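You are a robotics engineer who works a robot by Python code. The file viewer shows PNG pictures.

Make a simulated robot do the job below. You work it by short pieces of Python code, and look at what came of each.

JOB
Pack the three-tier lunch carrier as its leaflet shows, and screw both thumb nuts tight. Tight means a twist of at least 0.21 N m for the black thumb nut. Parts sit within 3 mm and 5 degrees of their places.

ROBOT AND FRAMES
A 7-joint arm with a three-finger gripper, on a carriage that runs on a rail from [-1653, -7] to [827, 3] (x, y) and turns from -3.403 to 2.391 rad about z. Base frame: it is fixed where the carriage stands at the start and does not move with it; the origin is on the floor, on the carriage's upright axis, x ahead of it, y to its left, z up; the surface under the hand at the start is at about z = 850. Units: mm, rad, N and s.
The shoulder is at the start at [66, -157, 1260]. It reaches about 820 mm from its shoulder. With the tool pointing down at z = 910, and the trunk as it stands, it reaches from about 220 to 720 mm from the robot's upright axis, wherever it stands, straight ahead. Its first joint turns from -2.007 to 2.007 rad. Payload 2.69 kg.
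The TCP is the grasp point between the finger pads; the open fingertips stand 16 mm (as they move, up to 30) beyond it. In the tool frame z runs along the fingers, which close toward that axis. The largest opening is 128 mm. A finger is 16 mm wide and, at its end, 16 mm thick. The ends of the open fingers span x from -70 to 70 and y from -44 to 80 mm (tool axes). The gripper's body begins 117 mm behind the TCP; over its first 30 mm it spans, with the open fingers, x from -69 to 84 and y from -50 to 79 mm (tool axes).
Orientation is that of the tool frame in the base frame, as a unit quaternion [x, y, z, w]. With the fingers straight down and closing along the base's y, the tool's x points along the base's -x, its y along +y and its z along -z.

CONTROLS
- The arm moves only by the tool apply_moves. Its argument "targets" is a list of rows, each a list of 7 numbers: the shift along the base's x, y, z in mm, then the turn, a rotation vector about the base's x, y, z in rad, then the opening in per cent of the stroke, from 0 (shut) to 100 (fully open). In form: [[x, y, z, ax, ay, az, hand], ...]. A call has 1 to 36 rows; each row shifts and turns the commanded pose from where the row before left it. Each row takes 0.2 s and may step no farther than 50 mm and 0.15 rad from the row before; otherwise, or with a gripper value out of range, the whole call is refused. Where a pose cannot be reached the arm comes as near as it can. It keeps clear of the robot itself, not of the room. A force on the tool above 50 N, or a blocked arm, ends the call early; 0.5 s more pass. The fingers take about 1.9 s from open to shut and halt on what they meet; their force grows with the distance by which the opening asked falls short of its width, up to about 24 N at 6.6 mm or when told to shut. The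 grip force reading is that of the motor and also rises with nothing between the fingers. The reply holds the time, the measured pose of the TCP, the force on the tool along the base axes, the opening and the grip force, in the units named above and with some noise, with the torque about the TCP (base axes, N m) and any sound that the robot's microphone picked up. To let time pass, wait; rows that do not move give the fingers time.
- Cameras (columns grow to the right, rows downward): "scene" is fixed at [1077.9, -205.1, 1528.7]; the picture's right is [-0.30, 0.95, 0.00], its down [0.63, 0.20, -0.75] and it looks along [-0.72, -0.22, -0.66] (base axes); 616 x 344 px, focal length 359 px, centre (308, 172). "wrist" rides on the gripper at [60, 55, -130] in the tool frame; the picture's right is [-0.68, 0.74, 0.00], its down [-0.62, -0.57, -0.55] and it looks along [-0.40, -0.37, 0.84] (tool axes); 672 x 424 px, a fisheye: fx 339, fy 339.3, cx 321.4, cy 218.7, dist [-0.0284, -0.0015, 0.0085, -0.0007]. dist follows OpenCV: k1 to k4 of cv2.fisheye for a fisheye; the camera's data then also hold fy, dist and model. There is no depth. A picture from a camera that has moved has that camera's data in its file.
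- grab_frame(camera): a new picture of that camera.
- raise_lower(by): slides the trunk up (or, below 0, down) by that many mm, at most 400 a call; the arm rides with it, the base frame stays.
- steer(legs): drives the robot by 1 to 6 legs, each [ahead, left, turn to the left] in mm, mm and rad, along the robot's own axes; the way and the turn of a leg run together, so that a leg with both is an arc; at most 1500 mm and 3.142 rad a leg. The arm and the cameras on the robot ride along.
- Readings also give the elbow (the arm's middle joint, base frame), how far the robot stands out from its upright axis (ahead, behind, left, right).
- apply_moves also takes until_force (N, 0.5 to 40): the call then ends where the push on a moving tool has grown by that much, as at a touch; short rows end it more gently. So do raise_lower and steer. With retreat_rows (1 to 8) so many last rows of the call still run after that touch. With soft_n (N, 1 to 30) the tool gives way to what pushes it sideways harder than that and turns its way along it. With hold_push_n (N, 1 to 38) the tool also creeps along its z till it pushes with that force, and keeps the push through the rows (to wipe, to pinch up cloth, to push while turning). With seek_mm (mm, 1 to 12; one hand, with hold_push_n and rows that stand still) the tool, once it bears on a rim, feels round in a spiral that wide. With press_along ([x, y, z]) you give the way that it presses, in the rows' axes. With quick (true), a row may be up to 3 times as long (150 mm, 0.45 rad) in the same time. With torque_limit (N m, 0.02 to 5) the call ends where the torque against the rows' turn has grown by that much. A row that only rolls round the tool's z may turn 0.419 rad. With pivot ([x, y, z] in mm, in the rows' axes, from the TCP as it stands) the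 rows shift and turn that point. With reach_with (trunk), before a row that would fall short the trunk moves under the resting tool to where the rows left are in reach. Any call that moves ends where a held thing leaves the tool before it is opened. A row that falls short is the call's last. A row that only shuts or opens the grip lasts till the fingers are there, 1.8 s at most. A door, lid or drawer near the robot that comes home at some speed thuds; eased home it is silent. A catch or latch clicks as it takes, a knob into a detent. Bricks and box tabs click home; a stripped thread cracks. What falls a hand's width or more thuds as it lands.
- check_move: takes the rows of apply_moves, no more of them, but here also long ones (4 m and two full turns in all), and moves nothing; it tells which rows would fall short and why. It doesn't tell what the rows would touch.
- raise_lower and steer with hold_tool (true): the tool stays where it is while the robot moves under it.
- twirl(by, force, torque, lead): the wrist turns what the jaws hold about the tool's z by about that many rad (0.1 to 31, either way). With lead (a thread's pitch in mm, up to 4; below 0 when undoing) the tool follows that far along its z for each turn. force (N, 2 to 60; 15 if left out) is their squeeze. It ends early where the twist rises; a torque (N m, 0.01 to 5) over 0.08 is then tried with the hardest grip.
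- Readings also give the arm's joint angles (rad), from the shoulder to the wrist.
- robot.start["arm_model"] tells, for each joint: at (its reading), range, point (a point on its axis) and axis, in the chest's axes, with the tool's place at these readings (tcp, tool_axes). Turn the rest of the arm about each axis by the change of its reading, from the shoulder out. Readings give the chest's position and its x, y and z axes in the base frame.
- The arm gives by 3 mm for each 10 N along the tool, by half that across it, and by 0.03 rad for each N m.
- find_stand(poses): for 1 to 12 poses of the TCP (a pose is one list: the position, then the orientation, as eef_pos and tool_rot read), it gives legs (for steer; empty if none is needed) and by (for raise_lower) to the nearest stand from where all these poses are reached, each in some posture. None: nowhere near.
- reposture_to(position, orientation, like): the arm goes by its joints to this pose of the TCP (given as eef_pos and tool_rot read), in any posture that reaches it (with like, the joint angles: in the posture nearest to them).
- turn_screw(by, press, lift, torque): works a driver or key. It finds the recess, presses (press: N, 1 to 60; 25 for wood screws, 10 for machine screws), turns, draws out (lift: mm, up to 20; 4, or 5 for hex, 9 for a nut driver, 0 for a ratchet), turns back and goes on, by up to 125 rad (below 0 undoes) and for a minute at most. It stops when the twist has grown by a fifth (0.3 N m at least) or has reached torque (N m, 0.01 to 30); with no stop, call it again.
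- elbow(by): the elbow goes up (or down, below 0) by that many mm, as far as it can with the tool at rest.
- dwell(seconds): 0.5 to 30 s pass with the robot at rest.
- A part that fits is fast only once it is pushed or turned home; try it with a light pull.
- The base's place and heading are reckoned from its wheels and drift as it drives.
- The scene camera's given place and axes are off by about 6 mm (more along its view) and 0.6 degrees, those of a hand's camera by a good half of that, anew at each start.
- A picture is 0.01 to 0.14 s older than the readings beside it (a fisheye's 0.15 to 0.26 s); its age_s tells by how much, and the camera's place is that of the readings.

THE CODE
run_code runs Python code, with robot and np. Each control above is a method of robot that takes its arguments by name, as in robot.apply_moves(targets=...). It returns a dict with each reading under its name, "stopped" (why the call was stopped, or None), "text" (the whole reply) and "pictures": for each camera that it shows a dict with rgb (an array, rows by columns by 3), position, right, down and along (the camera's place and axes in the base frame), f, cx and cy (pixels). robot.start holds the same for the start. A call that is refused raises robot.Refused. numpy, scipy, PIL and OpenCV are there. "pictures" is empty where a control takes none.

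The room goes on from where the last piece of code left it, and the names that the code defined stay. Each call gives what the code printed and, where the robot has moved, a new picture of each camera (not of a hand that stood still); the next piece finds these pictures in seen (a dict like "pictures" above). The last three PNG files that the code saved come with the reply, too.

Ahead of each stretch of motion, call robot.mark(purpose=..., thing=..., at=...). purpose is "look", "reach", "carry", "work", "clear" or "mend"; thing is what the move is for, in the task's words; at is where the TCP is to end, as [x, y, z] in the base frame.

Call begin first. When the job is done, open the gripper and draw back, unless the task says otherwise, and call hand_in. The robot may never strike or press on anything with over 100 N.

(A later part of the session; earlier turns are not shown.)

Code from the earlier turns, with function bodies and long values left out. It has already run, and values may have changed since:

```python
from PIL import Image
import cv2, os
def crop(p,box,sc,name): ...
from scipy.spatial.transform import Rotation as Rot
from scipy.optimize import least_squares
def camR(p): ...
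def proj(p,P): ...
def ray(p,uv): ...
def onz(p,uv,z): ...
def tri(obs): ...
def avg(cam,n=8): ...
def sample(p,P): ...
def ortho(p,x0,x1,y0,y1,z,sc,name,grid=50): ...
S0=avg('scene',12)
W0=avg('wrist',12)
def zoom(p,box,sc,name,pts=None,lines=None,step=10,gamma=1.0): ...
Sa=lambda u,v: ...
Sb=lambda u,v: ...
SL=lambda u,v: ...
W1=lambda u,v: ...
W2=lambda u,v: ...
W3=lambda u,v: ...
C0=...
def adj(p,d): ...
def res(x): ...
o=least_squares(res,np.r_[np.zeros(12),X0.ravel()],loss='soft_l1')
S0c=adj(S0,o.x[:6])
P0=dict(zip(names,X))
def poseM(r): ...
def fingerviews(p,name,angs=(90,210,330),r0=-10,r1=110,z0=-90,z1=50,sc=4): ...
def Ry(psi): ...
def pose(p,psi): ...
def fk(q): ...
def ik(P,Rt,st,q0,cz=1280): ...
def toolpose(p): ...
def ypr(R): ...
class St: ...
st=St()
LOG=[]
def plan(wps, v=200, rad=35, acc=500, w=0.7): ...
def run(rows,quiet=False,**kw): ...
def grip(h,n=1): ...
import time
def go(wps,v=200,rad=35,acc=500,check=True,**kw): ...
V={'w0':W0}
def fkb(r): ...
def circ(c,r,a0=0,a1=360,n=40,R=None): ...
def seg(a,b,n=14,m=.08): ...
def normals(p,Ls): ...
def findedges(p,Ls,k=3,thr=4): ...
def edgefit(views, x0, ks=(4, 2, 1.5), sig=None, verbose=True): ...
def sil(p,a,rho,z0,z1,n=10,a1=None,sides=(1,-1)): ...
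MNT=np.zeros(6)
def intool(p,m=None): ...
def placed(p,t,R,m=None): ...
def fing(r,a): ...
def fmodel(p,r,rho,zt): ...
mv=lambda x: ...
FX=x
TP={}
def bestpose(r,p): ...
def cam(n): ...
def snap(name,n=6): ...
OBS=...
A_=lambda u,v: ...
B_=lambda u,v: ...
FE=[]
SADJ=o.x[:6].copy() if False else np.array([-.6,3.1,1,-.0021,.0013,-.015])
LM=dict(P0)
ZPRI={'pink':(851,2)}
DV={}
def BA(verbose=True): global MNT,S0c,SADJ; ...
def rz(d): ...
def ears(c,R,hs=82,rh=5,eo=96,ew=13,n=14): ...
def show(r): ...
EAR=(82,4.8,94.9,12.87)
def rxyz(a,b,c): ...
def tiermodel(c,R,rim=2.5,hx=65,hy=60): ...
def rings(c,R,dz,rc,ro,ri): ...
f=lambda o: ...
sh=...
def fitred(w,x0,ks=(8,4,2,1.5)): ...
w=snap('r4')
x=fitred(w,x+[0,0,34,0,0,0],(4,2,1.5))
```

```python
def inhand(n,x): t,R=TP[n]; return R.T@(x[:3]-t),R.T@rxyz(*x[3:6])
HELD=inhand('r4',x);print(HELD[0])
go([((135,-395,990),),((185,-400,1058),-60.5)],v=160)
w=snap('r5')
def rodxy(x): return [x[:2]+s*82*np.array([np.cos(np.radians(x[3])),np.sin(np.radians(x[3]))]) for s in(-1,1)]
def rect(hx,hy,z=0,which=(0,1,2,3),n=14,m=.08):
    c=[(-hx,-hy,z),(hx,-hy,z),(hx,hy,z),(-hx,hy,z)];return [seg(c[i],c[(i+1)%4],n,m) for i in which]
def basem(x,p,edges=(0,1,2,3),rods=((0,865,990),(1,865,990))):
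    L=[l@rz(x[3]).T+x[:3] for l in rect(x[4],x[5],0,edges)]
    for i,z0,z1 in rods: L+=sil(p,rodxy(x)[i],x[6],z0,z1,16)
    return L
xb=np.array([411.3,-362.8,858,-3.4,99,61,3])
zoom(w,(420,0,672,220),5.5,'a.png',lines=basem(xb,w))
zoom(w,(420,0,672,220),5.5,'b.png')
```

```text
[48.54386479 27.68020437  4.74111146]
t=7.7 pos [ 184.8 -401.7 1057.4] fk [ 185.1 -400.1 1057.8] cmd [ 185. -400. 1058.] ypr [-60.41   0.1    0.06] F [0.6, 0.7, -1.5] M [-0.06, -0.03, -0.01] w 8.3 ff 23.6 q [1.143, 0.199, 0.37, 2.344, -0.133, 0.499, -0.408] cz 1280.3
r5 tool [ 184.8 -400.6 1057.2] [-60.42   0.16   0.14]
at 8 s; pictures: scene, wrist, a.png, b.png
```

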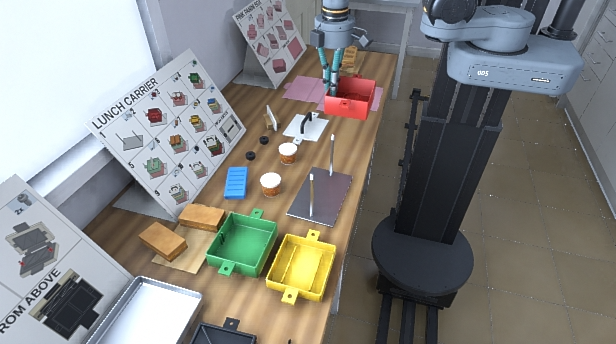

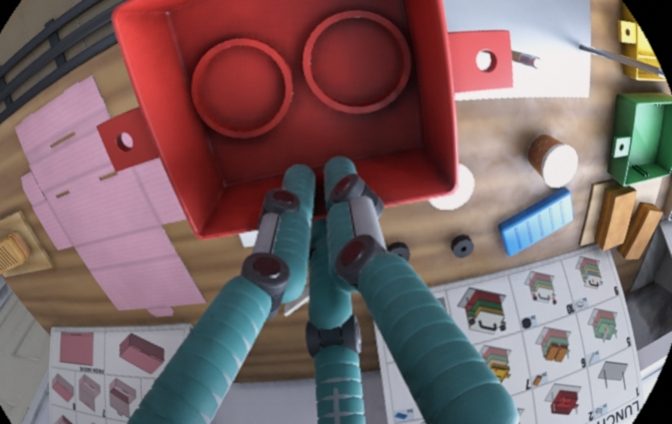

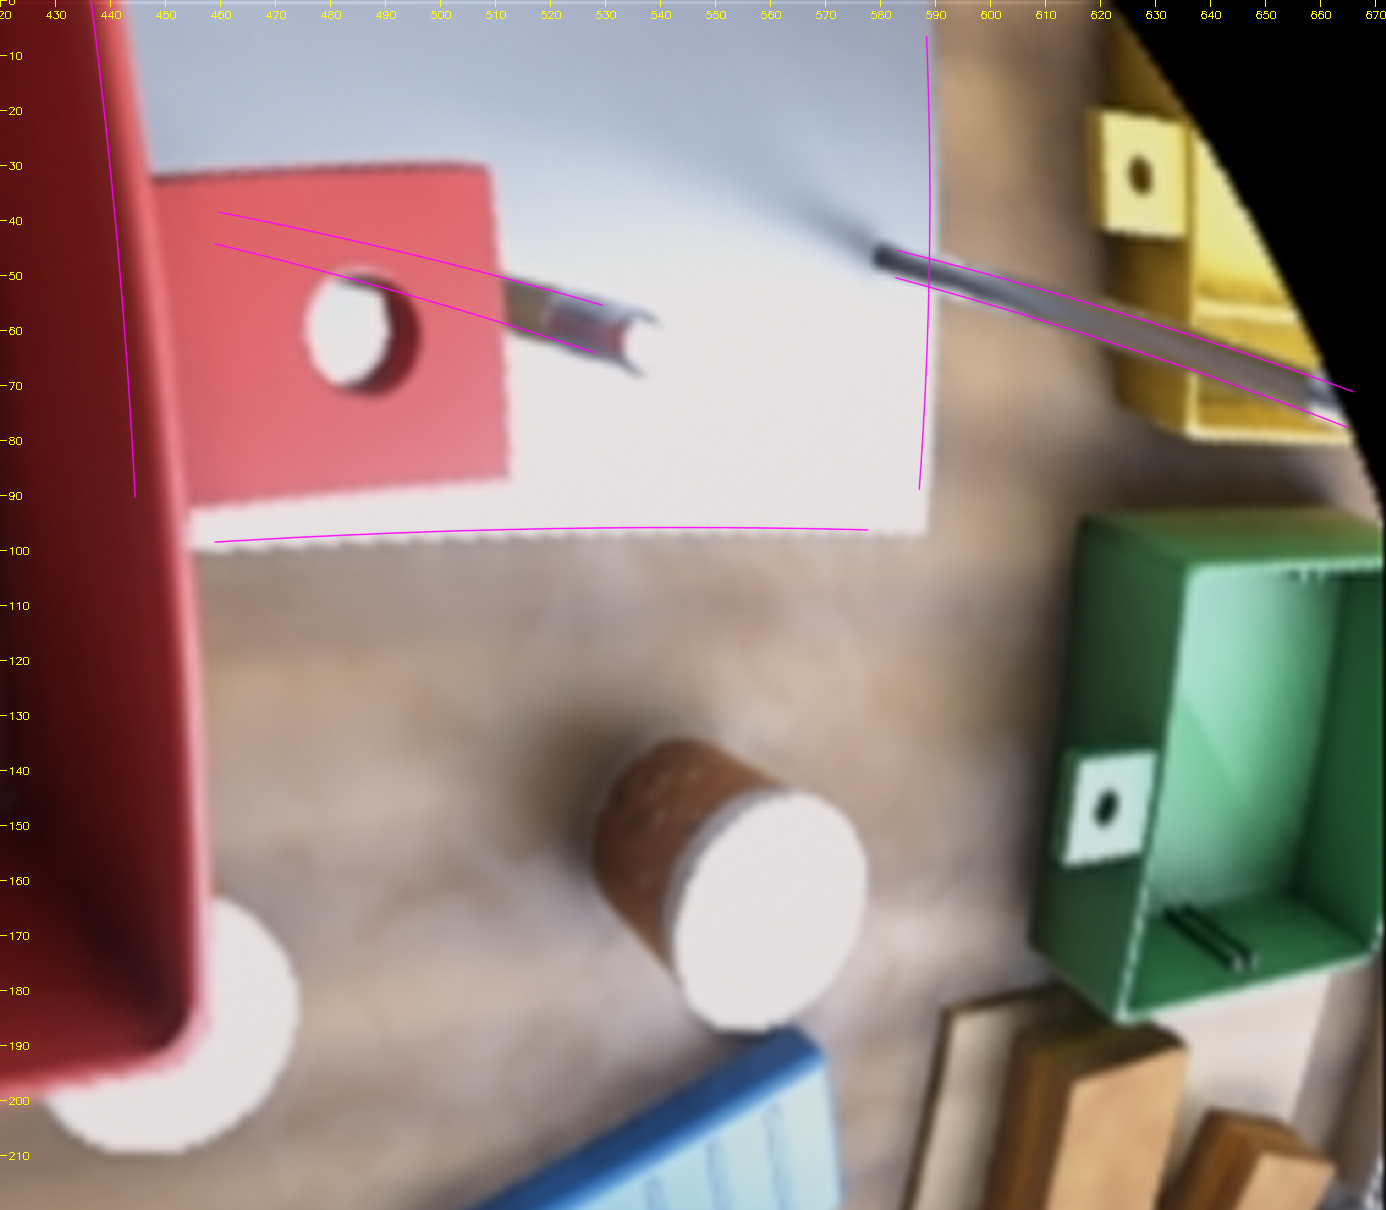

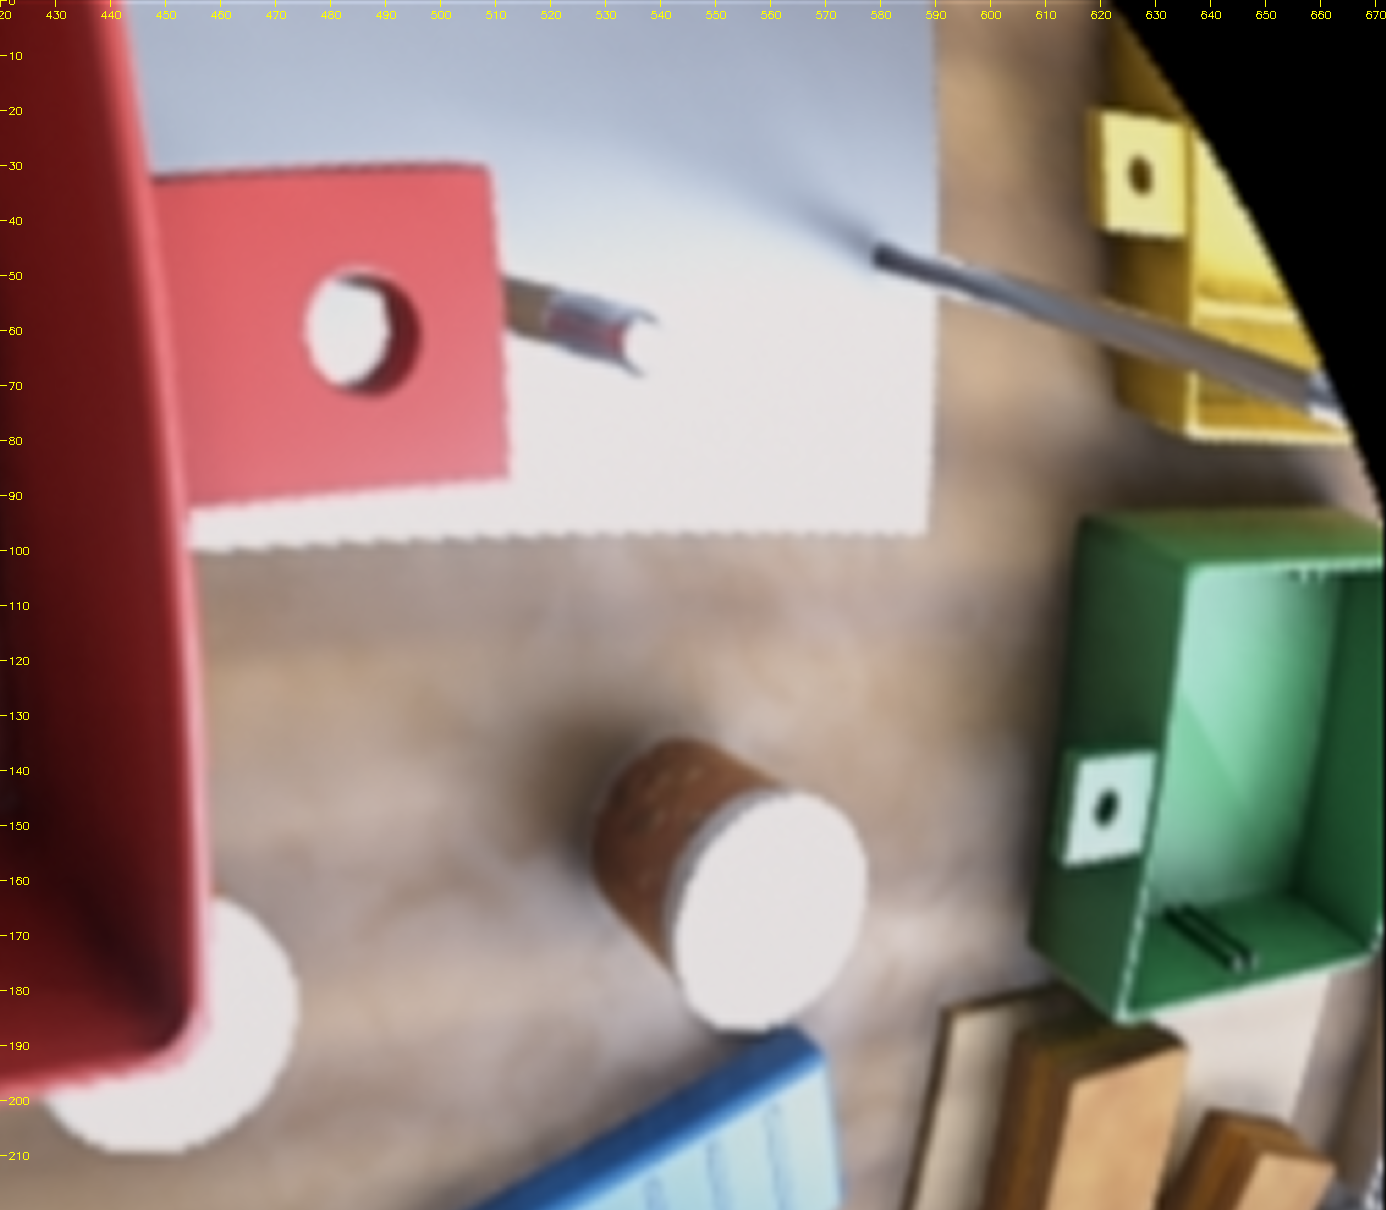

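```python
EX,EY=np.array([1.,0,0]),np.array([0,1.,0])
def patch(p,X,e1,e2,h,res=.5):
    g=np.arange(-h,h+1e-6,res);A,B=np.meshgrid(g,g);P=X+A[...,None]*e1+B[...,None]*e2
    uv=proj(p,P).astype(np.float32);H,W_=p['rgb'].shape[:2]
    if uv.min()<1 or uv[...,0].max()>W_-2 or uv[...,1].max()>H-2: return None
    return cv2.remap(np.asarray(p['rgb'],np.float32),uv[...,0],uv[...,1],cv2.INTER_CUBIC)
def match(pr,Xr,p,X,e1,e2,h,sr=5,res=.5,thr=.9):
    a=patch(pr,Xr,e1,e2,h,res);b=patch(p,X,e1,e2,h+sr,res)
    if a is None or b is None: return None
    a=cv2.GaussianBlur(a,(0,0),1.5);b=cv2.GaussianBlur(b,(0,0),1.5)
    m=cv2.matchTemplate(b,a,cv2.TM_CCOEFF_NORMED);j,i=np.unravel_index(m.argmax(),m.shape)
    if m[j,i]<thr or min(i,j)==0 or max(i,j)==m.shape[0]-1: return None
    g=np.array([m[j,i+1]-m[j,i-1],m[j+1,i]-m[j-1,i]])/2;hxy=(m[j+1,i+1]+m[j-1,i-1]-m[j+1,i-1]-m[j-1,i+1])/4
    Hh=np.array([[m[j,i+1]+m[j,i-1]-2*m[j,i],hxy],[hxy,m[j+1,i]+m[j-1,i]-2*m[j,i]]],float)
    ev=np.linalg.eigvalsh(-Hh)
    if ev[0]<.12*ev[1]: return None
    d=(np.array([i,j])-np.linalg.solve(Hh,g))*res-sr
    return proj(p,X+d[0]*e1+d[1]*e2)
def anycam(v): return S0c if v=='S' else cam(v)
def onplane(p,uv,X,e1,e2):
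    n=np.cross(e1,e2);d=ray(p,uv);o=np.asarray(p['position']);return o+d*((X-o)@n)/(d@n)
PL={} # name: (refview, refuv, e1,e2,h)
def addpl(n,X,v,e1=EX,e2=EY,h=10):
    LM[n]=np.array(X,float);uv=proj(anycam(v),LM[n]);PL[n]=(v,uv,e1,e2,h);OBS.append((v,n,uv,.3))
Lup=LM['Lt-']-LM['Lb-'];Lup[0]=0;Lup/=np.linalg.norm(Lup)
k=0
for uv in[(483,322),(497,326),(470,322),(527,323),(541,290),(589,272),(553,352),(600,325),(574,310),(537,391),(575,395),(480,365),(605,375),(392,330),(497,395)]:
    addpl('L%d'%k,onplane(cam('r5'),np.array(uv,float),LM['Ln-'],EX,Lup),'r5',EX,Lup,12);k+=1
for uv in[(235.6,265.2),(270,290),(224,328),(196,332),(248,363),(203,375),(170,382),(225,409)]:
    addpl('L%d'%k,onplane(cam('w0'),np.array(uv,float),LM['Ln-'],EX,Lup),'w0',EX,Lup,12);k+=1
k=0
for uv in[(222,66.5),(197,45),(139,119),(63,48),(100,98)]:
    addpl('P%d'%k,onz(cam('w0'),np.array(uv,float),851.5),'w0');k+=1
for uv in[(141,134),(115,146),(78,77),(103,206),(45,158),(47,223)]:
    addpl('P%d'%k,onz(cam('r1'),np.array(uv,float),851.5),'r1',h=10 if k<8 else 22);k+=1
for n in('lidh-','lidh+','lid-+','lid--','lid+-','lid++','grh-','yeh-','grh+'): addpl('p'+n,LM[n],'w0',h=9)
for n in('nut1','nut2'): addpl('p'+n,LM[n],'w0',h=8)
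def track(v,skip=(),sr=5):
    got=[]
    for n,(rv,uv,e1,e2,h) in PL.items():
        if rv==v or any(n.startswith(s) for s in skip): continue
        Xr=onplane(anycam(rv),uv,LM[n],e1,e2);q=match(anycam(rv),Xr,anycam(v),LM[n],e1,e2,h,sr)
        if q is not None: got.append((v,n,q,.3))
    return got
for v in('w0','r1','r2','r4','r5','S'):
    g=track(v);OBS+=g;print(v,[a[1] for a in g])
OBS=[o_ for o_ in OBS if not(o_[0]=='r1' and o_[1].startswith('redh')) and not(o_[0]=='w0' and o_[1]=='redh+')]
for v,o_ in(('r1',0),('r2',3)):
    for s,n in((-1,'redh-'),(1,'redh+')): OBS.append((v,n,proj(cam(v),sh[o_:o_+3]+rz(sh[6])@[s*82,0,0]),.2))
t_=time.time();BA();print(time.time()-t_)
for n in LM: print(n,np.round(LM[n],1),end='; ')
```

```text
w0 ['L0', 'L1', 'L2', 'L3', 'L6', 'L9']
r1 ['L0', 'L1', 'L3', 'L4', 'L5', 'L6', 'L7', 'L8', 'P2', 'P3', 'plid--', 'plid+-', 'pnut2']
r2 ['L0', 'L3', 'L4', 'L5', 'L8', 'P2', 'P3', 'P5', 'P6', 'P7', 'P8', 'plid--', 'plid+-', 'pnut2']
r4 ['L0', 'L1', 'L2', 'L3', 'L4', 'L5', 'L7', 'L8', 'P0', 'P1', 'P6', 'P7', 'P8', 'plidh+', 'pnut2']
r5 ['P1', 'P2', 'P3', 'P4', 'P7', 'plid--', 'pgrh-', 'pyeh-', 'pnut2']
S ['L0', 'L1', 'L2', 'L3', 'L4', 'L5', 'L6', 'L8', 'L9', 'L15', 'L16', 'L18', 'L19', 'L20', 'L21', 'L22', 'P0', 'P1', 'P2', 'P3', 'P4', 'P7', 'plidh+', 'plid-+', 'plid--', 'plid+-', 'plid++', 'pyeh-', 'pnut1']
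mount [-0.16 -0.27  1.95  2.5  -0.94 -3.3 ] +- [0.32 0.31 2.61 1.61 1.63 1.75] scene [  3.9   3.9   3.    1.8   3.5 -12.9] [8.1  7.92] cost 50.6
r1 rms 0.34 [-0.3  0.1  0.1  0.2 -0.   0.1] [('Lg2', array([0.3, 1.3])), ('div+', array([-0.7, -1.7]))]
r2 rms 0.06 [ 0.  -0.1  0.3  0.2  0.7  0.1] []
r4 rms 0.13 [ 0.5 -0.5 -0.9 -0.8 -1.7  0.1] []
r5 rms 0.2 [-0.5  0.2 -0.8  0.8  0.7 -1.2] []
w0 rms 0.17 [ 0.2  0.2  0.6 -0.  -0.6  0.3] []
S rms 0.22 0 []
5.816903352737427
lidh- [  33.7 -490.7  856.3]; lidh+ [ 196.7 -500.   855.9]; lid-+ [  54.4 -432.8  856. ]; lid-- [  48.1 -551.1  856.3]; lid+- [ 176.8 -558.7  855.2]; lid++ [ 182.6 -439.7  853.8]; redh- [  45.9 -339.2  901.8]; redh+ [ 209.6 -337.6  901. ]; red-- [  64.2 -396.7  904.9]; red+- [ 192.7 -396.2  904.6]; red++ [ 189.3 -279.1  904.5]; nut1 [ 234.7 -598.7  868.2]; nut2 [ 320.7 -608.1  867.7]; pot1 [ 295.  -497.5  893.6]; pot2 [ 436.8 -496.5  893.5]; base-- [ 309.  -418.1  858.3]; base+- [ 507.2 -429.7  858.4]; base++ [ 513.7 -307.2  858.6]; rod1top [ 329.3 -357.9  995.8]; grh- [ 551.3 -487.9  889.5]; grh+ [ 715.7 -487.7  889.1]; yeh- [ 564.6 -342.3  875. ]; gr-- [ 570.6 -545.6  892.1]; gr+- [ 696.8 -545.6  891.6]; gr++ [ 697.6 -428.7  891.8]; gr-+ [ 570.1 -427.9  892.9]; s1-+ [ 563.8 -566.6  886.6]; s1++ [ 614.  -563.8  885.3]; s1+- [ 620.2 -662.7  886.7]; s1-- [ 568.8 -664.4  886.1]; s2-+ [ 671.7 -609.7  886.7]; s2++ [ 720.7 -623.8  886.4]; s2+- [ 693.1 -718.9  886.9]; s2-- [ 643.5 -704.3  887.2]; Lb- [ 190.2 -679.6  855. ]; Lt- [ 189.6 -830.5 1113.9]; pink [  -5.  -496.8  851.6]; div- [  76.4 -648.   891.4]; div+ [ 168.7 -582.9  891.1]; Ln- [ 211.1 -703.1  895.4]; Ln+ [ 286.1 -703.   894.4]; Lg1 [ 297.8 -728.9  934.4]; Lg2 [ 399.6 -727.4  937.1]; L0 [ 343.9 -713.2  913.1]; L1 [ 363.6 -718.7  922.5]; L2 [ 324.8 -710.9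  908.8]; L3 [ 411.4 -722.7  929.9]; L4 [ 448.2 -701.7  894.1]; L5 [ 548.9 -700.3  891.2]; L6 [ 444.7 -749.7  977.3]; L7 [ 542.8 -744.1  966.8]; L8 [ 498.3 -724.6  934.1]; L9 [ 407.5 -774.  1019. ]; L10 [ 473.1 -789.8 1046. ]; L11 [ 329.  -743.4  966.3]; L12 [ 535.9 -785.1 1037.9]; L13 [ 214.9 -705.1  900.4]; L14 [ 347.  -768.4 1009.2]; L15 [ 211.2 -703.3  895.1]; L16 [ 285.9 -702.8  894.5]; L17 [ 244.6 -751.   979.2]; L18 [ 208.  -766.2 1004.3]; L19 [ 309.6 -766.3 1004.8]; L20 [ 250.  -793.3 1050.3]; L21 [ 208.6 -810.1 1080.7]; L22 [ 308.8 -809.7 1080.3]; P0 [  -5.2 -496.5  851.8]; P1 [ -52.3 -498.6  850.7]; P2 [ -53.5 -641.5  851.9]; P3 [-243.1 -643.   852.5]; P4 [-130.3 -662.1  851.8]; P5 [ -16.5 -356.8  853.2]; P6 [ -50.1 -359.1  850.3]; P7 [ -61.9 -286.4  850.4]; P8 [ -98.2 -410.9  850.5]; P9 [-145.3 -340.5  851.5]; P10 [-200.2 -409.5  851.5]; plidh- [  34.2 -490.7  856.2]; plidh+ [ 197.2 -500.4  855.3]; plid-+ [  54.5 -432.7  856.3]; plid-- [  48.3 -551.7  854.9]; plid+- [ 176.3 -559.8  854.7]; plid++ [ 182.8 -439.8  853.6]; pgrh- [ 552.5 -488.1  889. ]; pyeh- [ 565.3 -342.3  875. ]; pgrh+ [ 714.3 -487.2  890.7]; pnut1 [ 234.9 -598.7  868.4]; pnut2 [ 320.9 -608.   868.1];
at 8 s; pictures: none, as the robot has not moved
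```

```python
def tpose(n):
    d=DV.get(n,np.zeros(6));return TP[n][0]+d[:3],Rot.from_rotvec(d[3:]*1e-3).as_matrix()@TP[n][1]
def cam(n): return placed(V[n],*tpose(n))
bv=[(cam('w0'),lambda x,p:basem(x,p,(0,1),((0,900,975),(1,900,970)))),
(cam('r1'),lambda x,p:basem(x,p,(0,3),((0,865,940),))),
(cam('r2'),lambda x,p:basem(x,p,(3,),((0,865,900),))),
(cam('r4'),lambda x,p:basem(x,p,(0,3),((0,865,920),))),
(cam('r5'),lambda x,p:basem(x,p,(0,1),((0,976,990),(1,865,975)))),
(S0c,lambda x,p:basem(x,p,(0,2,3),((0,865,990),(1,865,990))))]
xb=edgefit(bv,xb,ks=(2.5,2,1.5));print(rodxy(xb))
xb2=edgefit(bv[:-1],xb,ks=(2,1.5));print(rodxy(xb2))
print(tri([(S0c,Sa(738,313)),(cam('w0'),W2(880,472)),(cam('r5'),np.array([420+652/5.5,348/5.5]))]))
ims=[zoom(S0c,(280,125,360,230),8,None,lines=basem(xb,S0c)+[circ(np.r_[q,996],3) for q in rodxy(xb)]),zoom(cam('w0'),(410,150,530,290),6,None,lines=basem(xb,cam('w0'))+[circ(np.r_[q,996],3) for q in rodxy(xb)])]
Image.fromarray(np.hstack(ims)).save('a.png')
t,R=tpose('r5');c=t+R@HELD[0];x=fitred(cam('r5'),np.r_[c,Rot.from_matrix(R@HELD[1]).as_euler('xyz',degrees=True)],(3,2,1.5))
def inhand(n,x): t,R=tpose(n); return R.T@(x[:3]-t),R.T@rxyz(*x[3:6])
HELD=inhand('r5',x);print(HELD[0])
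def toolfor(c,yaw,H=None):
    H=HELD if H is None else H
    R=(rz(yaw) if np.isscalar(yaw) else yaw)@H[1].T;return np.asarray(c,float)-R@H[0],R
t,R=toolfor(np.r_[xb[:2],1010],xb[3]);print(t,ypr(R))
```

```text
fit [ 411.77 -362.62  857.76   -3.16   99.3    61.73    3.5 ] n 447 med 0.29
[array([ 329.89846297, -358.09464766]), array([ 493.64881437, -367.14022211])]
fit [ 411.27 -362.5   858.33   -3.16   99.28   61.63    3.5 ] n 343 med 0.29
[array([ 329.39873993, -357.97788521]), array([ 493.14928366, -367.01997715])]
(array([ 330.6251862 , -358.41228449,  996.15789181]), [array([0.1, 0.1]), array([0.1, 1.3]), array([-1.8, -0.9])])
fit [ 184.51 -344.59 1051.93    0.31    0.23   -0.53] n 337 med 0.13
[48.48343561 27.60982633  4.68576774]
[ 409.0653408  -418.33515938 1014.80653278] [-63.12  -0.03  -0.13]
at 8 s; pictures: a.png
```

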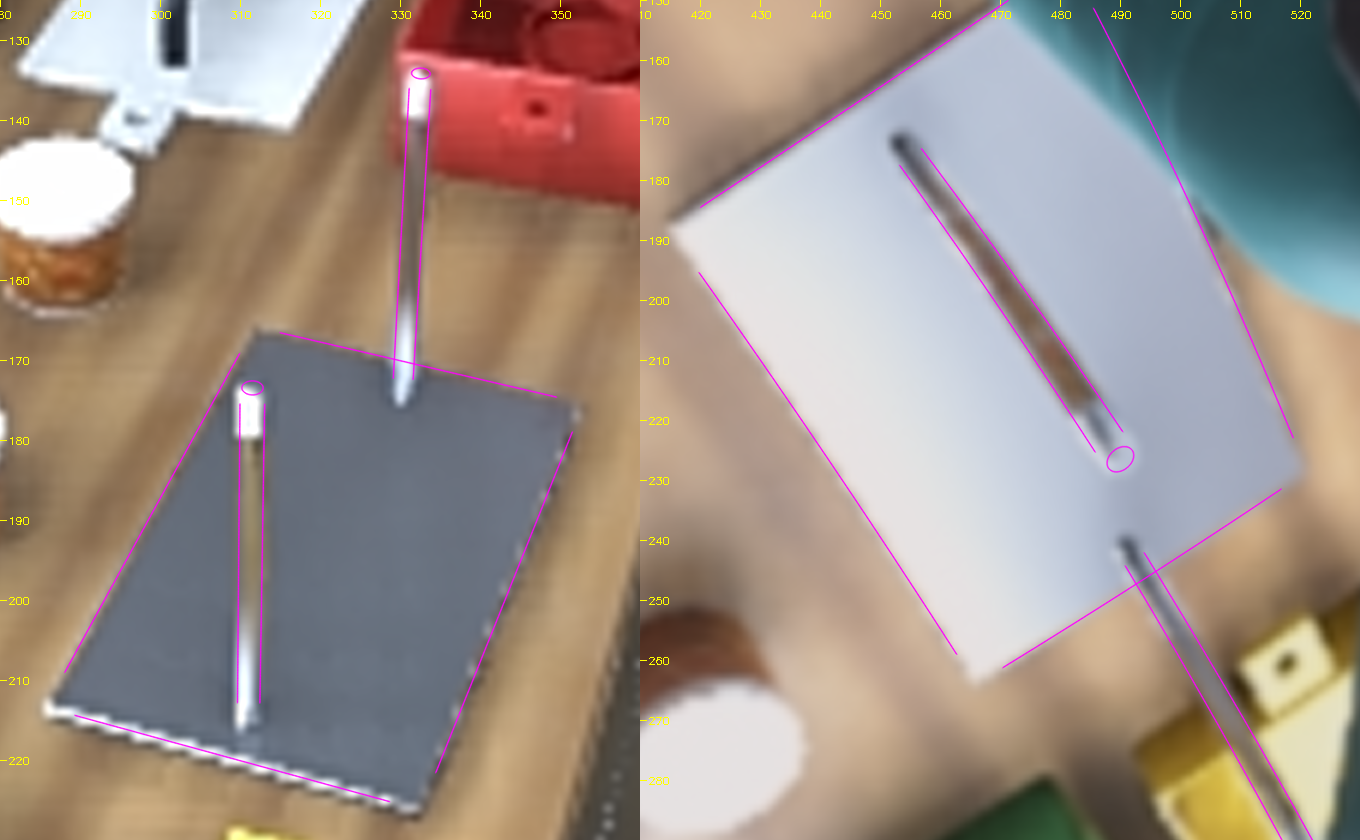

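```python
BC=np.array([411.6,-362.6]);BY=-3.16
t,R=toolfor(np.r_[BC,1005.5],BY)
go([((235,-404,1069),-61),((t[0],t[1],1069),R),(t,R)],v=150,rad=25)
w=snap('r6');S1=avg('scene',8)
def scam(p): return adj(p,SADJ)
g=track('r6');print([a[1] for a in g]);OBS+=g;BA();w=cam('r6')
def heldpose(n):
    t,R=tpose(n);return np.r_[t+R@HELD[0],Rot.from_matrix(R@HELD[1]).as_euler('xyz',degrees=True)]
x=fitred(w,heldpose('r6'),(3,2,1.5))
def holeviews(w,name,z=996,sc=11,hw=30,lines=True):
    ims=[]
    for s in(-1,1):
        q=np.r_[BC+s*82*rz(BY)[:2,0],z];u,v=np.round(proj(w,q)).astype(int)
        ims.append(zoom(w,(u-hw,v-hw,u+hw,v+hw),sc,None,lines=[circ(q,3.2)] if lines else None))
    Image.fromarray(np.hstack(ims)).save(name)
holeviews(w,'a.png')
zoom(scam(S1),(280,105,370,200),12,'b.png',pts=[x[:3]+rxyz(*x[3:])@[s*82,0,0] for s in(1,-1)])
```

```text
t=10.3 pos [ 408.6 -418.9 1012.1] fk [ 409.9 -418.5 1011.5] cmd [ 408.9 -418.3 1010.3] ypr [-63.09  -0.14  -0.22] F [-0.6, 0.2, -1.0] M [-0.1, 0.03, 0.02] w 8.3 ff 23.7 q [0.806, 0.098, 0.768, 1.763, -0.183, 0.703, 0.016] cz 1280.3
r6 tool [ 409.1 -418.6 1011.2] [-63.05  -0.15  -0.18]
['L3', 'L5', 'L16', 'P0', 'P1', 'P2', 'P3', 'P4', 'P5', 'plidh-', 'plidh+', 'plid-+', 'plid--', 'plid+-', 'plid++', 'pgrh-', 'pgrh+']
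mount [-0.31 -0.3   1.5   2.58  0.29 -3.71] +- [0.29 0.27 2.37 1.42 1.5  1.36] scene [  3.9   4.9   1.4   1.4   4.8 -12. ] [8.09 7.92] cost 60.3
r1 rms 0.36 [-0.4  0.1  0.   0.3  0.6  0.3] [('Lg2', array([0.3, 1.3])), ('div+', array([-0.7, -1.7]))]
r2 rms 0.11 [-0.1 -0.   0.1  0.2  1.2  0.2] []
r4 rms 0.14 [ 0.5 -0.5 -1.  -0.9 -1.   0.2] []
r5 rms 0.21 [-0.5  0.2 -1.1  0.6  1.3 -0.8] []
r6 rms 0.13 [ 0.  -0.1  0.5 -0.2 -1.7 -1.2] []
w0 rms 0.18 [ 0.4  0.2  0.3  0.2 -0.4  0.7] []
S rms 0.21 0 []
fit [ 412.06 -363.31 1007.47    0.54   -0.06   -3.3 ] n 349 med 0.16
at 10 s; pictures: scene, wrist, a.png, b.png
```

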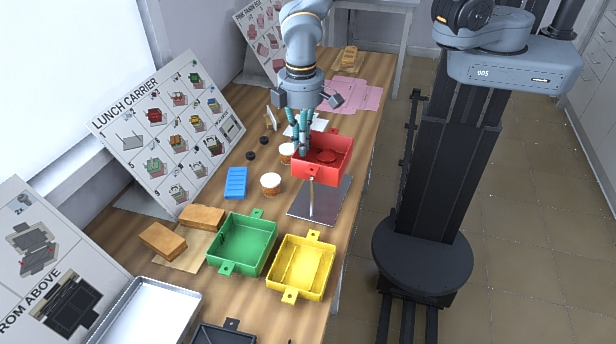

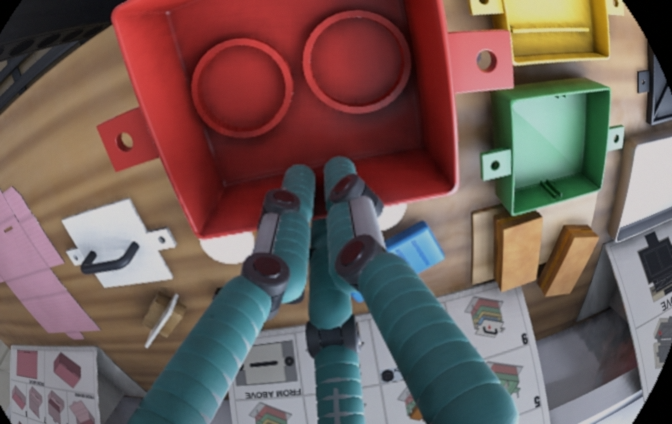

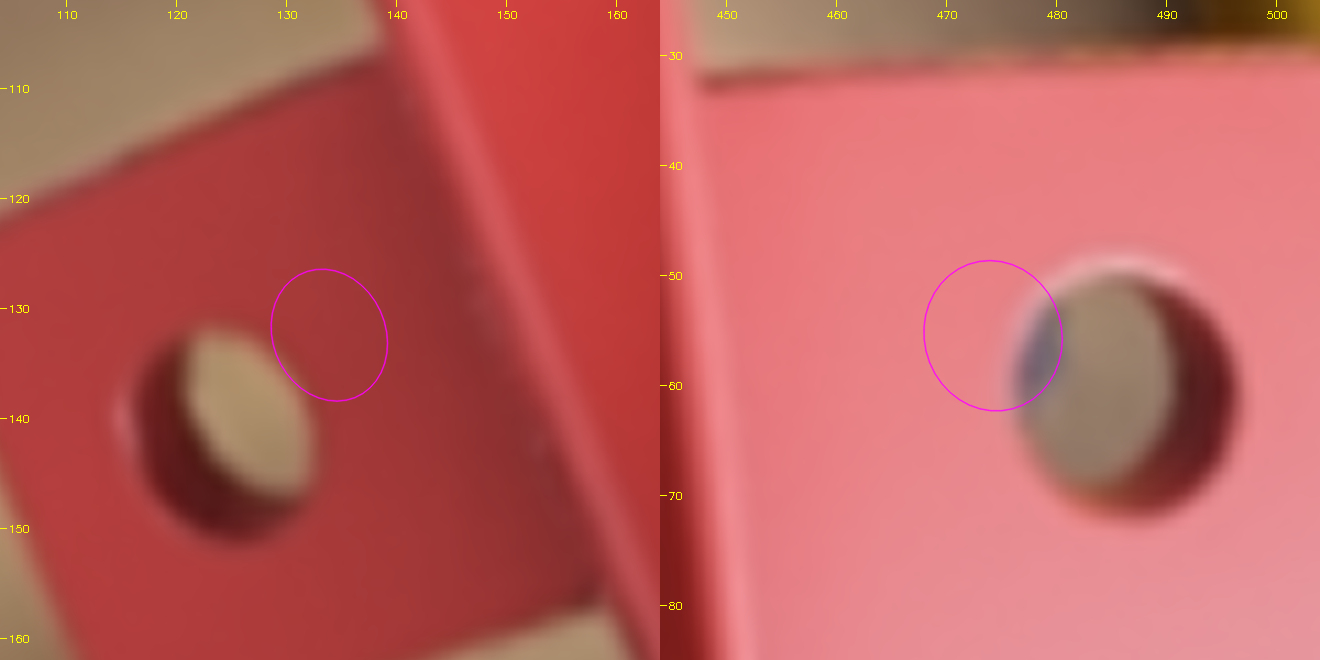

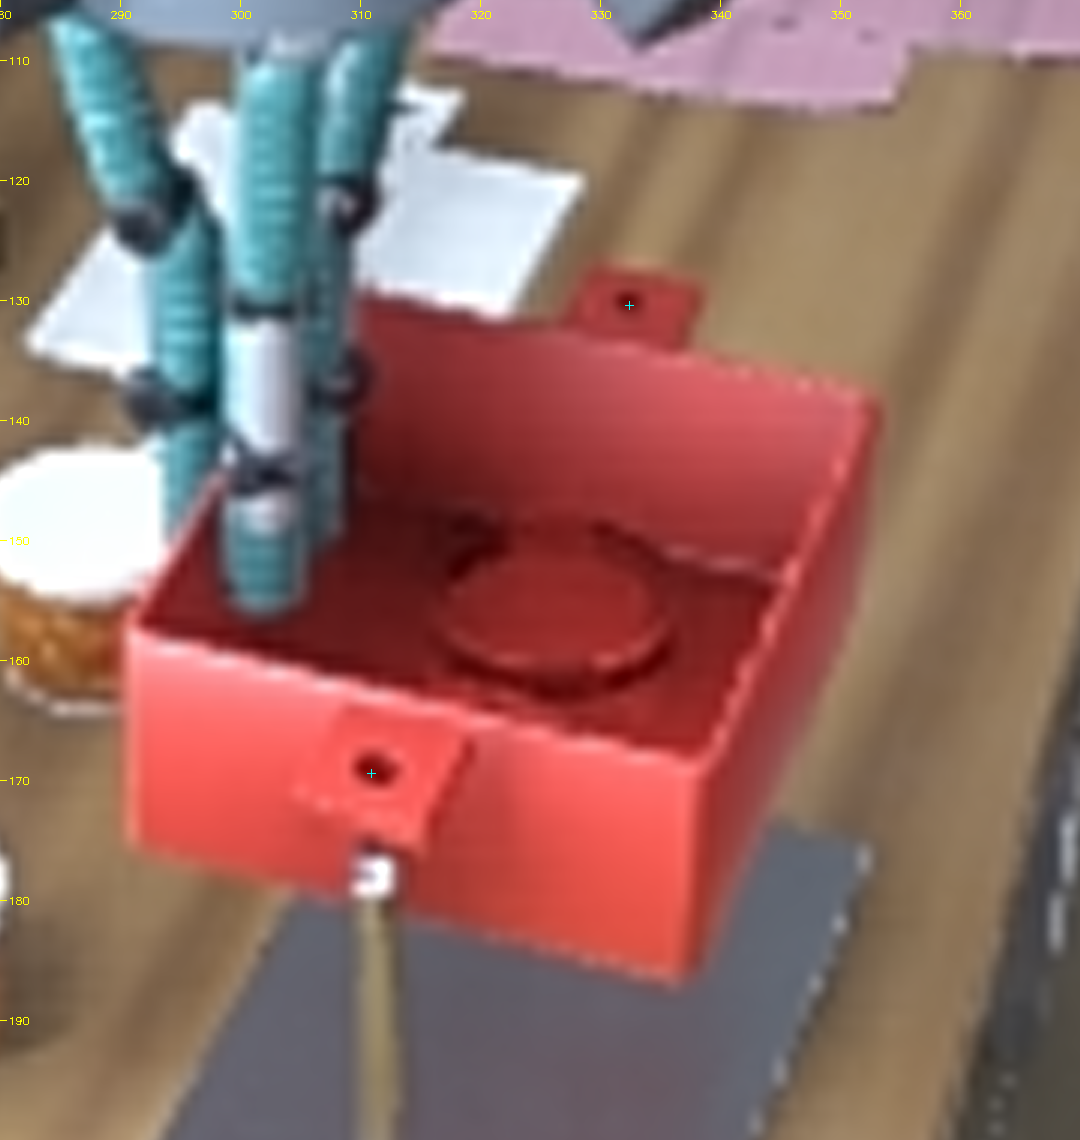

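```python
go([(st.p+[-.2,.4,-16],)],v=30,until_force=3.5)
w=snap('r7');x=fitred(w,heldpose('r7'),(3,2,1.5));holeviews(w,'a.png');holeviews(w,'b.png',lines=False)
```

```text
t=11.3 pos [ 409.1 -419.1 1007. ] fk [ 409.4 -418.  1006.6] cmd [ 409.1 -419.1 1007. ] ypr [-63.09  -0.14  -0.22] F [0.2, 0.4, -1.8] M [-0.06, -0.01, 0.0] w 8.3 ff 23.9 q [0.805, 0.099, 0.78, 1.765, -0.18, 0.688, 0.019] cz 1280.3
  STOP: stopped in row 3: the force on the tool changed by as much as was asked; the commanded pose now lies on the row's line, as far along as the tool got ["stopped in row 3: the force on the tool changed by as much as was asked; the commanded pose now lies on the row's line, as far along as the tool got"]
r7 tool [ 409.3 -418.4 1006.3] [-62.99  -0.08  -0.21]
fit [ 412.15 -363.05 1002.04    0.51    0.24   -3.28] n 344 med 0.14
at 11 s; pictures: scene, wrist, a.png, b.png
```

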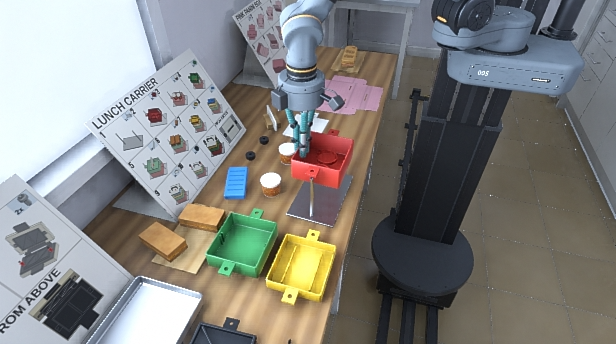

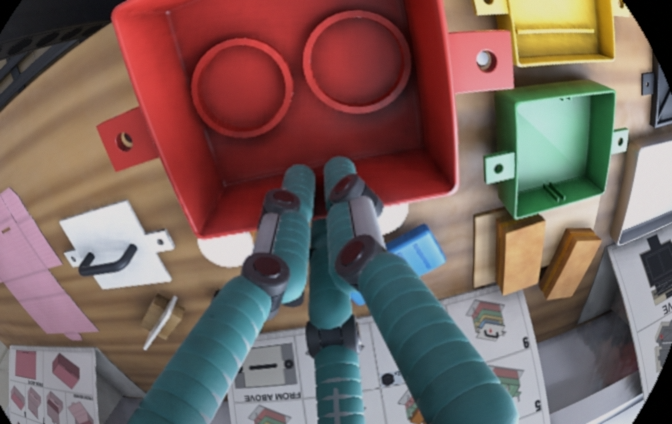

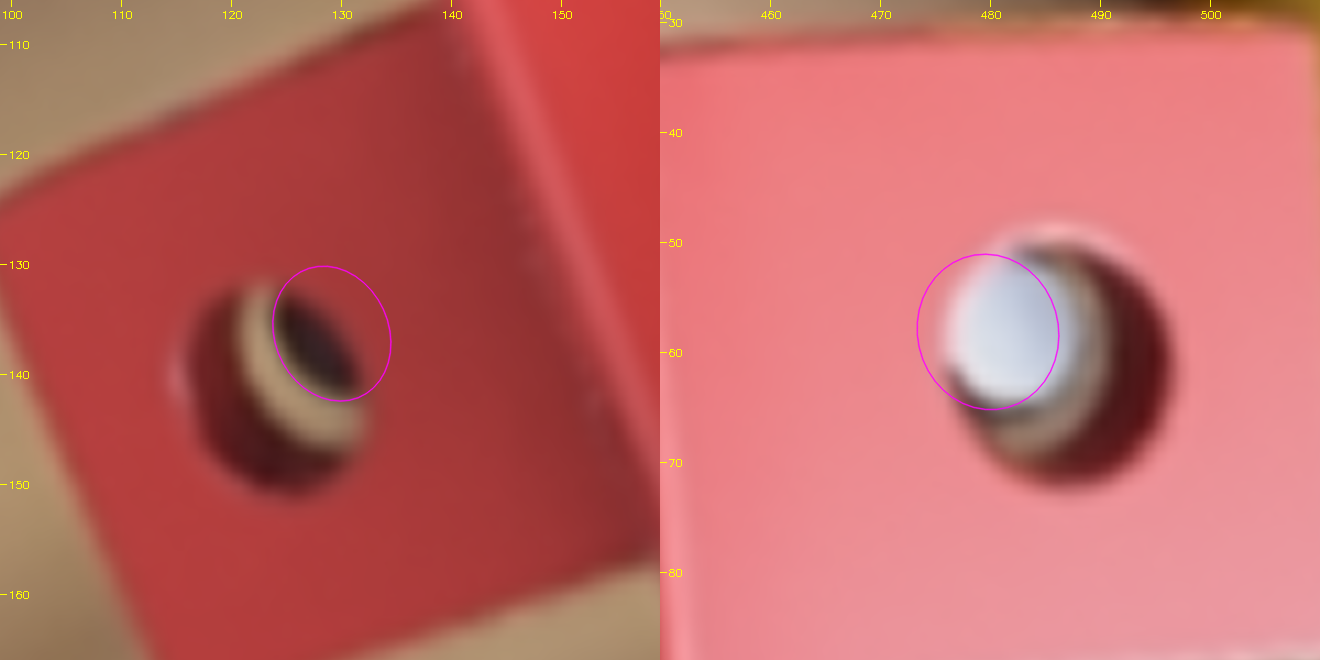

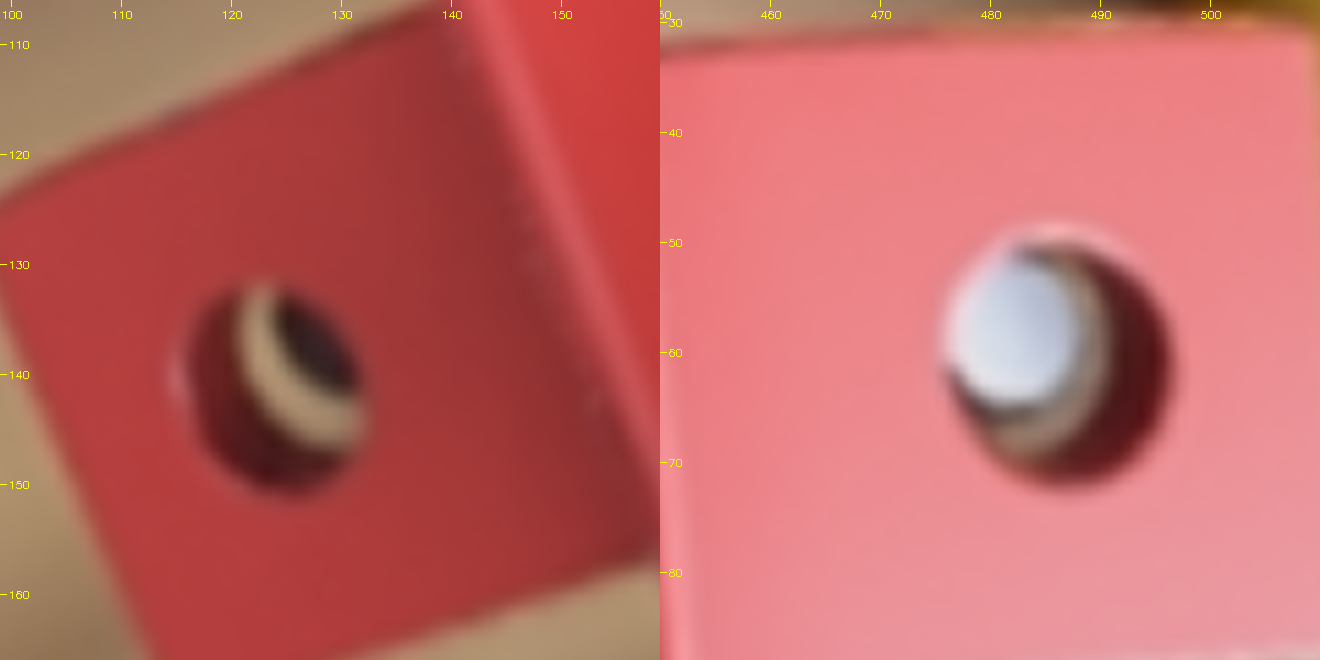

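```python
def holeortho(w,x,name,z=997,sc=35,h=9,dz=-5):
    ims=[]
    for s in(-1,1):
        c=x[:3]+rxyz(*x[3:6])@[s*82,0,dz]
        im=ortho(w,c[0]-h,c[0]+h-1e-3,c[1]-h+1e-3,c[1]+h,z,sc,None,0)
        cv2.circle(im,(h*sc,h*sc),int(4.8*sc),(0,255,255),1);cv2.circle(im,(h*sc,h*sc),int(3.6*sc),(255,0,255),1);ims.append(im);print(np.round(c,2))
    Image.fromarray(np.hstack(ims)).save(name)
holeortho(w,x,'a.png')
```

```text
[ 330.27 -358.31  997.38]
[ 494.   -367.69  996.7 ]
at 11 s; pictures: a.png
```

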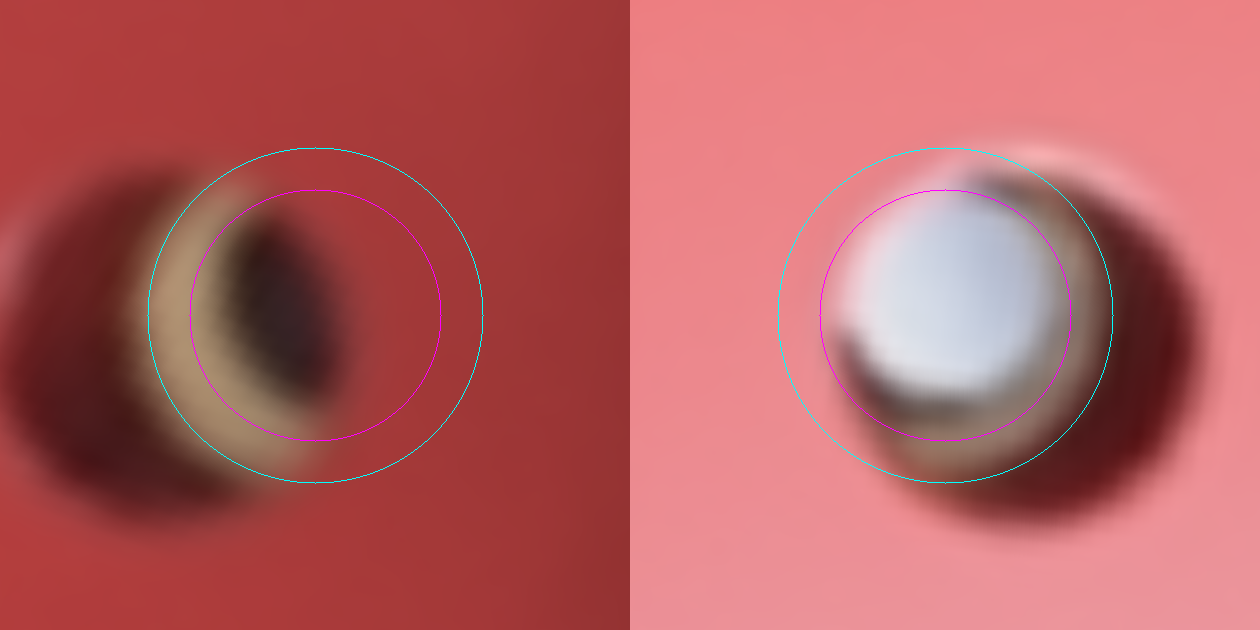

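```python
def run(rows,quiet=False,**kw):
    r=robot.apply_moves(targets=rows,**kw)
    Ps=[st.p.copy()];Rs=[st.R.copy()]
    for q in rows:
        for _ in range(50): Ps.append(Ps[-1]+np.array(q[:3])/50);Rs.append(Rot.from_rotvec(np.array(q[3:6])/50).as_matrix()@Rs[-1])
    i=-1
    if r['stopped']:
        m=(poseM(r)[0]+fkb(r)[0])/2;i=np.argmin(np.linalg.norm(np.array(Ps)-m,axis=1))
    st.p,st.R=Ps[i],Rs[i];st.h=rows[-1][6]
    LOG.append((st.p.copy(),st.R.copy(),r)); st.r=r
    if not quiet: show(r)
    return r
st.p=np.array([408.85,-418.2,1006.])
def nudged(d,dyaw,c):
    # tool target that shifts the held thing by d and turns it by dyaw about c
    c=np.asarray(c,float);return c+rz(dyaw)@(st.p-c)+np.asarray(d,float),rz(dyaw)@st.R
t,R=nudged((.35,.65,.5),-.2,x[:3])
rows=plan([(t,R)],v=30)+[[0,0,0,0,0,0,0]]+[[0,0,-3,0,0,0,0]]*4
run(rows,until_force=3.5)
w=snap('r8');x=fitred(w,heldpose('r8'),(3,2,1.5));holeortho(w,x,'a.png',z=996.5)
```

```text
t=13.0 pos [ 409.2 -418.2  995.3] fk [ 410.3 -417.8  994.5] cmd [ 409.  -417.5  994.5] ypr [-63.09  -0.14  -0.22] F [0.2, 1.2, -1.5] M [-0.09, 0.02, 0.01] w 8.3 ff 23.8 q [0.801, 0.103, 0.812, 1.763, -0.169, 0.653, 0.03] cz 1280.3
r8 tool [ 409.8 -418.3  994.6] [-63.04  -0.1   -0.19]
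fit [ 412.62 -362.87  990.25    0.47    0.19   -3.31] n 331 med 0.14
[ 330.74 -358.1   985.53]
[ 494.47 -367.56  984.97]
at 13 s; pictures: scene, wrist, a.png
```

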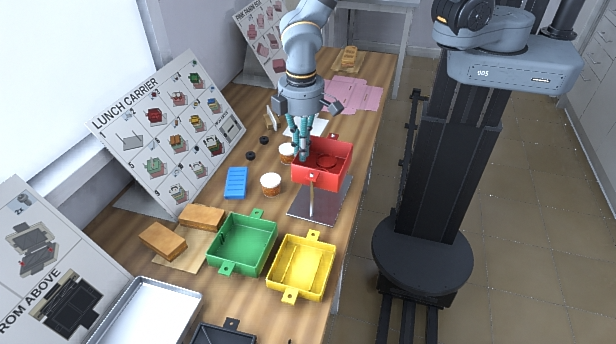

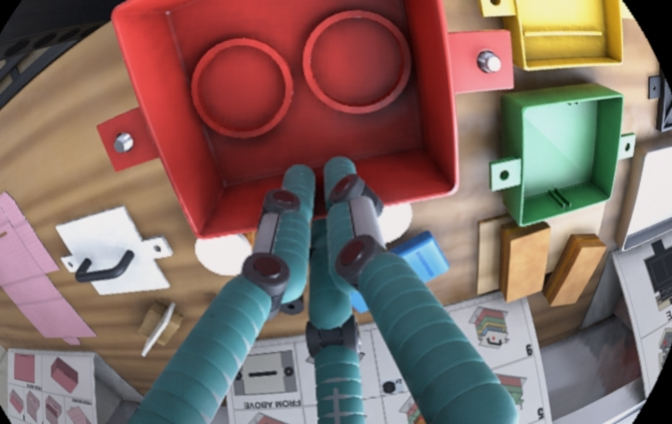

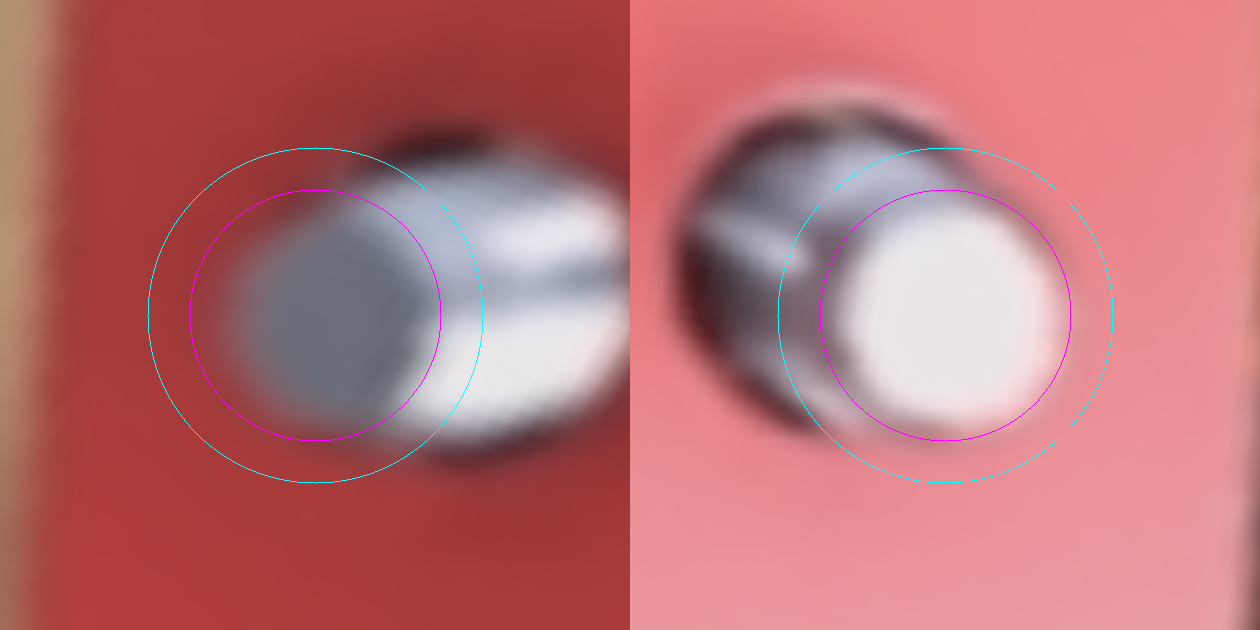

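```python
go([(st.p+[0,0,-68],)],v=70)
go([(st.p+[0,0,-20],)],v=20,until_force=4)
w=snap('r9');x=fitred(w,heldpose('r9'),(3,2,1.5))
```

```text
t=14.5 pos [ 408.5 -418.5  926.7] fk [ 409.3 -418.4  926.2] cmd [ 409.  -417.5  926.5] ypr [-63.09  -0.1   -0.06] F [1.1, 0.6, -1.8] M [-0.12, 0.03, -0.01] w 8.3 ff 24.2 q [0.791, 0.12, 1.004, 1.719, -0.124, 0.482, 0.068] cz 1280.3
t=16.1 pos [ 409.3 -417.5  914.4] fk [ 409.3 -418.2  914.9] cmd [ 409.  -417.5  914.6] ypr [-63.09  -0.14  -0.22] F [0.4, 0.6, -1.7] M [-0.09, -0.03, -0.05] w 8.3 ff 23.7 q [0.789, 0.122, 1.037, 1.707, -0.119, 0.457, 0.075] cz 1280.3
  STOP: stopped in row 5: the force on the tool changed by as much as was asked; the commanded pose now lies on the row's line, as far along as the tool got ["stopped in row 5: the force on the tool changed by as much as was asked; the commanded pose now lies on the row's line, as far along as the tool got"]
r9 tool [ 409.3 -418.7  914.7] [-62.99  -0.11  -0.18]
fit [ 412.07 -362.96  910.52    0.15    0.39   -3.1 ] n 326 med 0.11
at 16 s; pictures: scene, wrist
```

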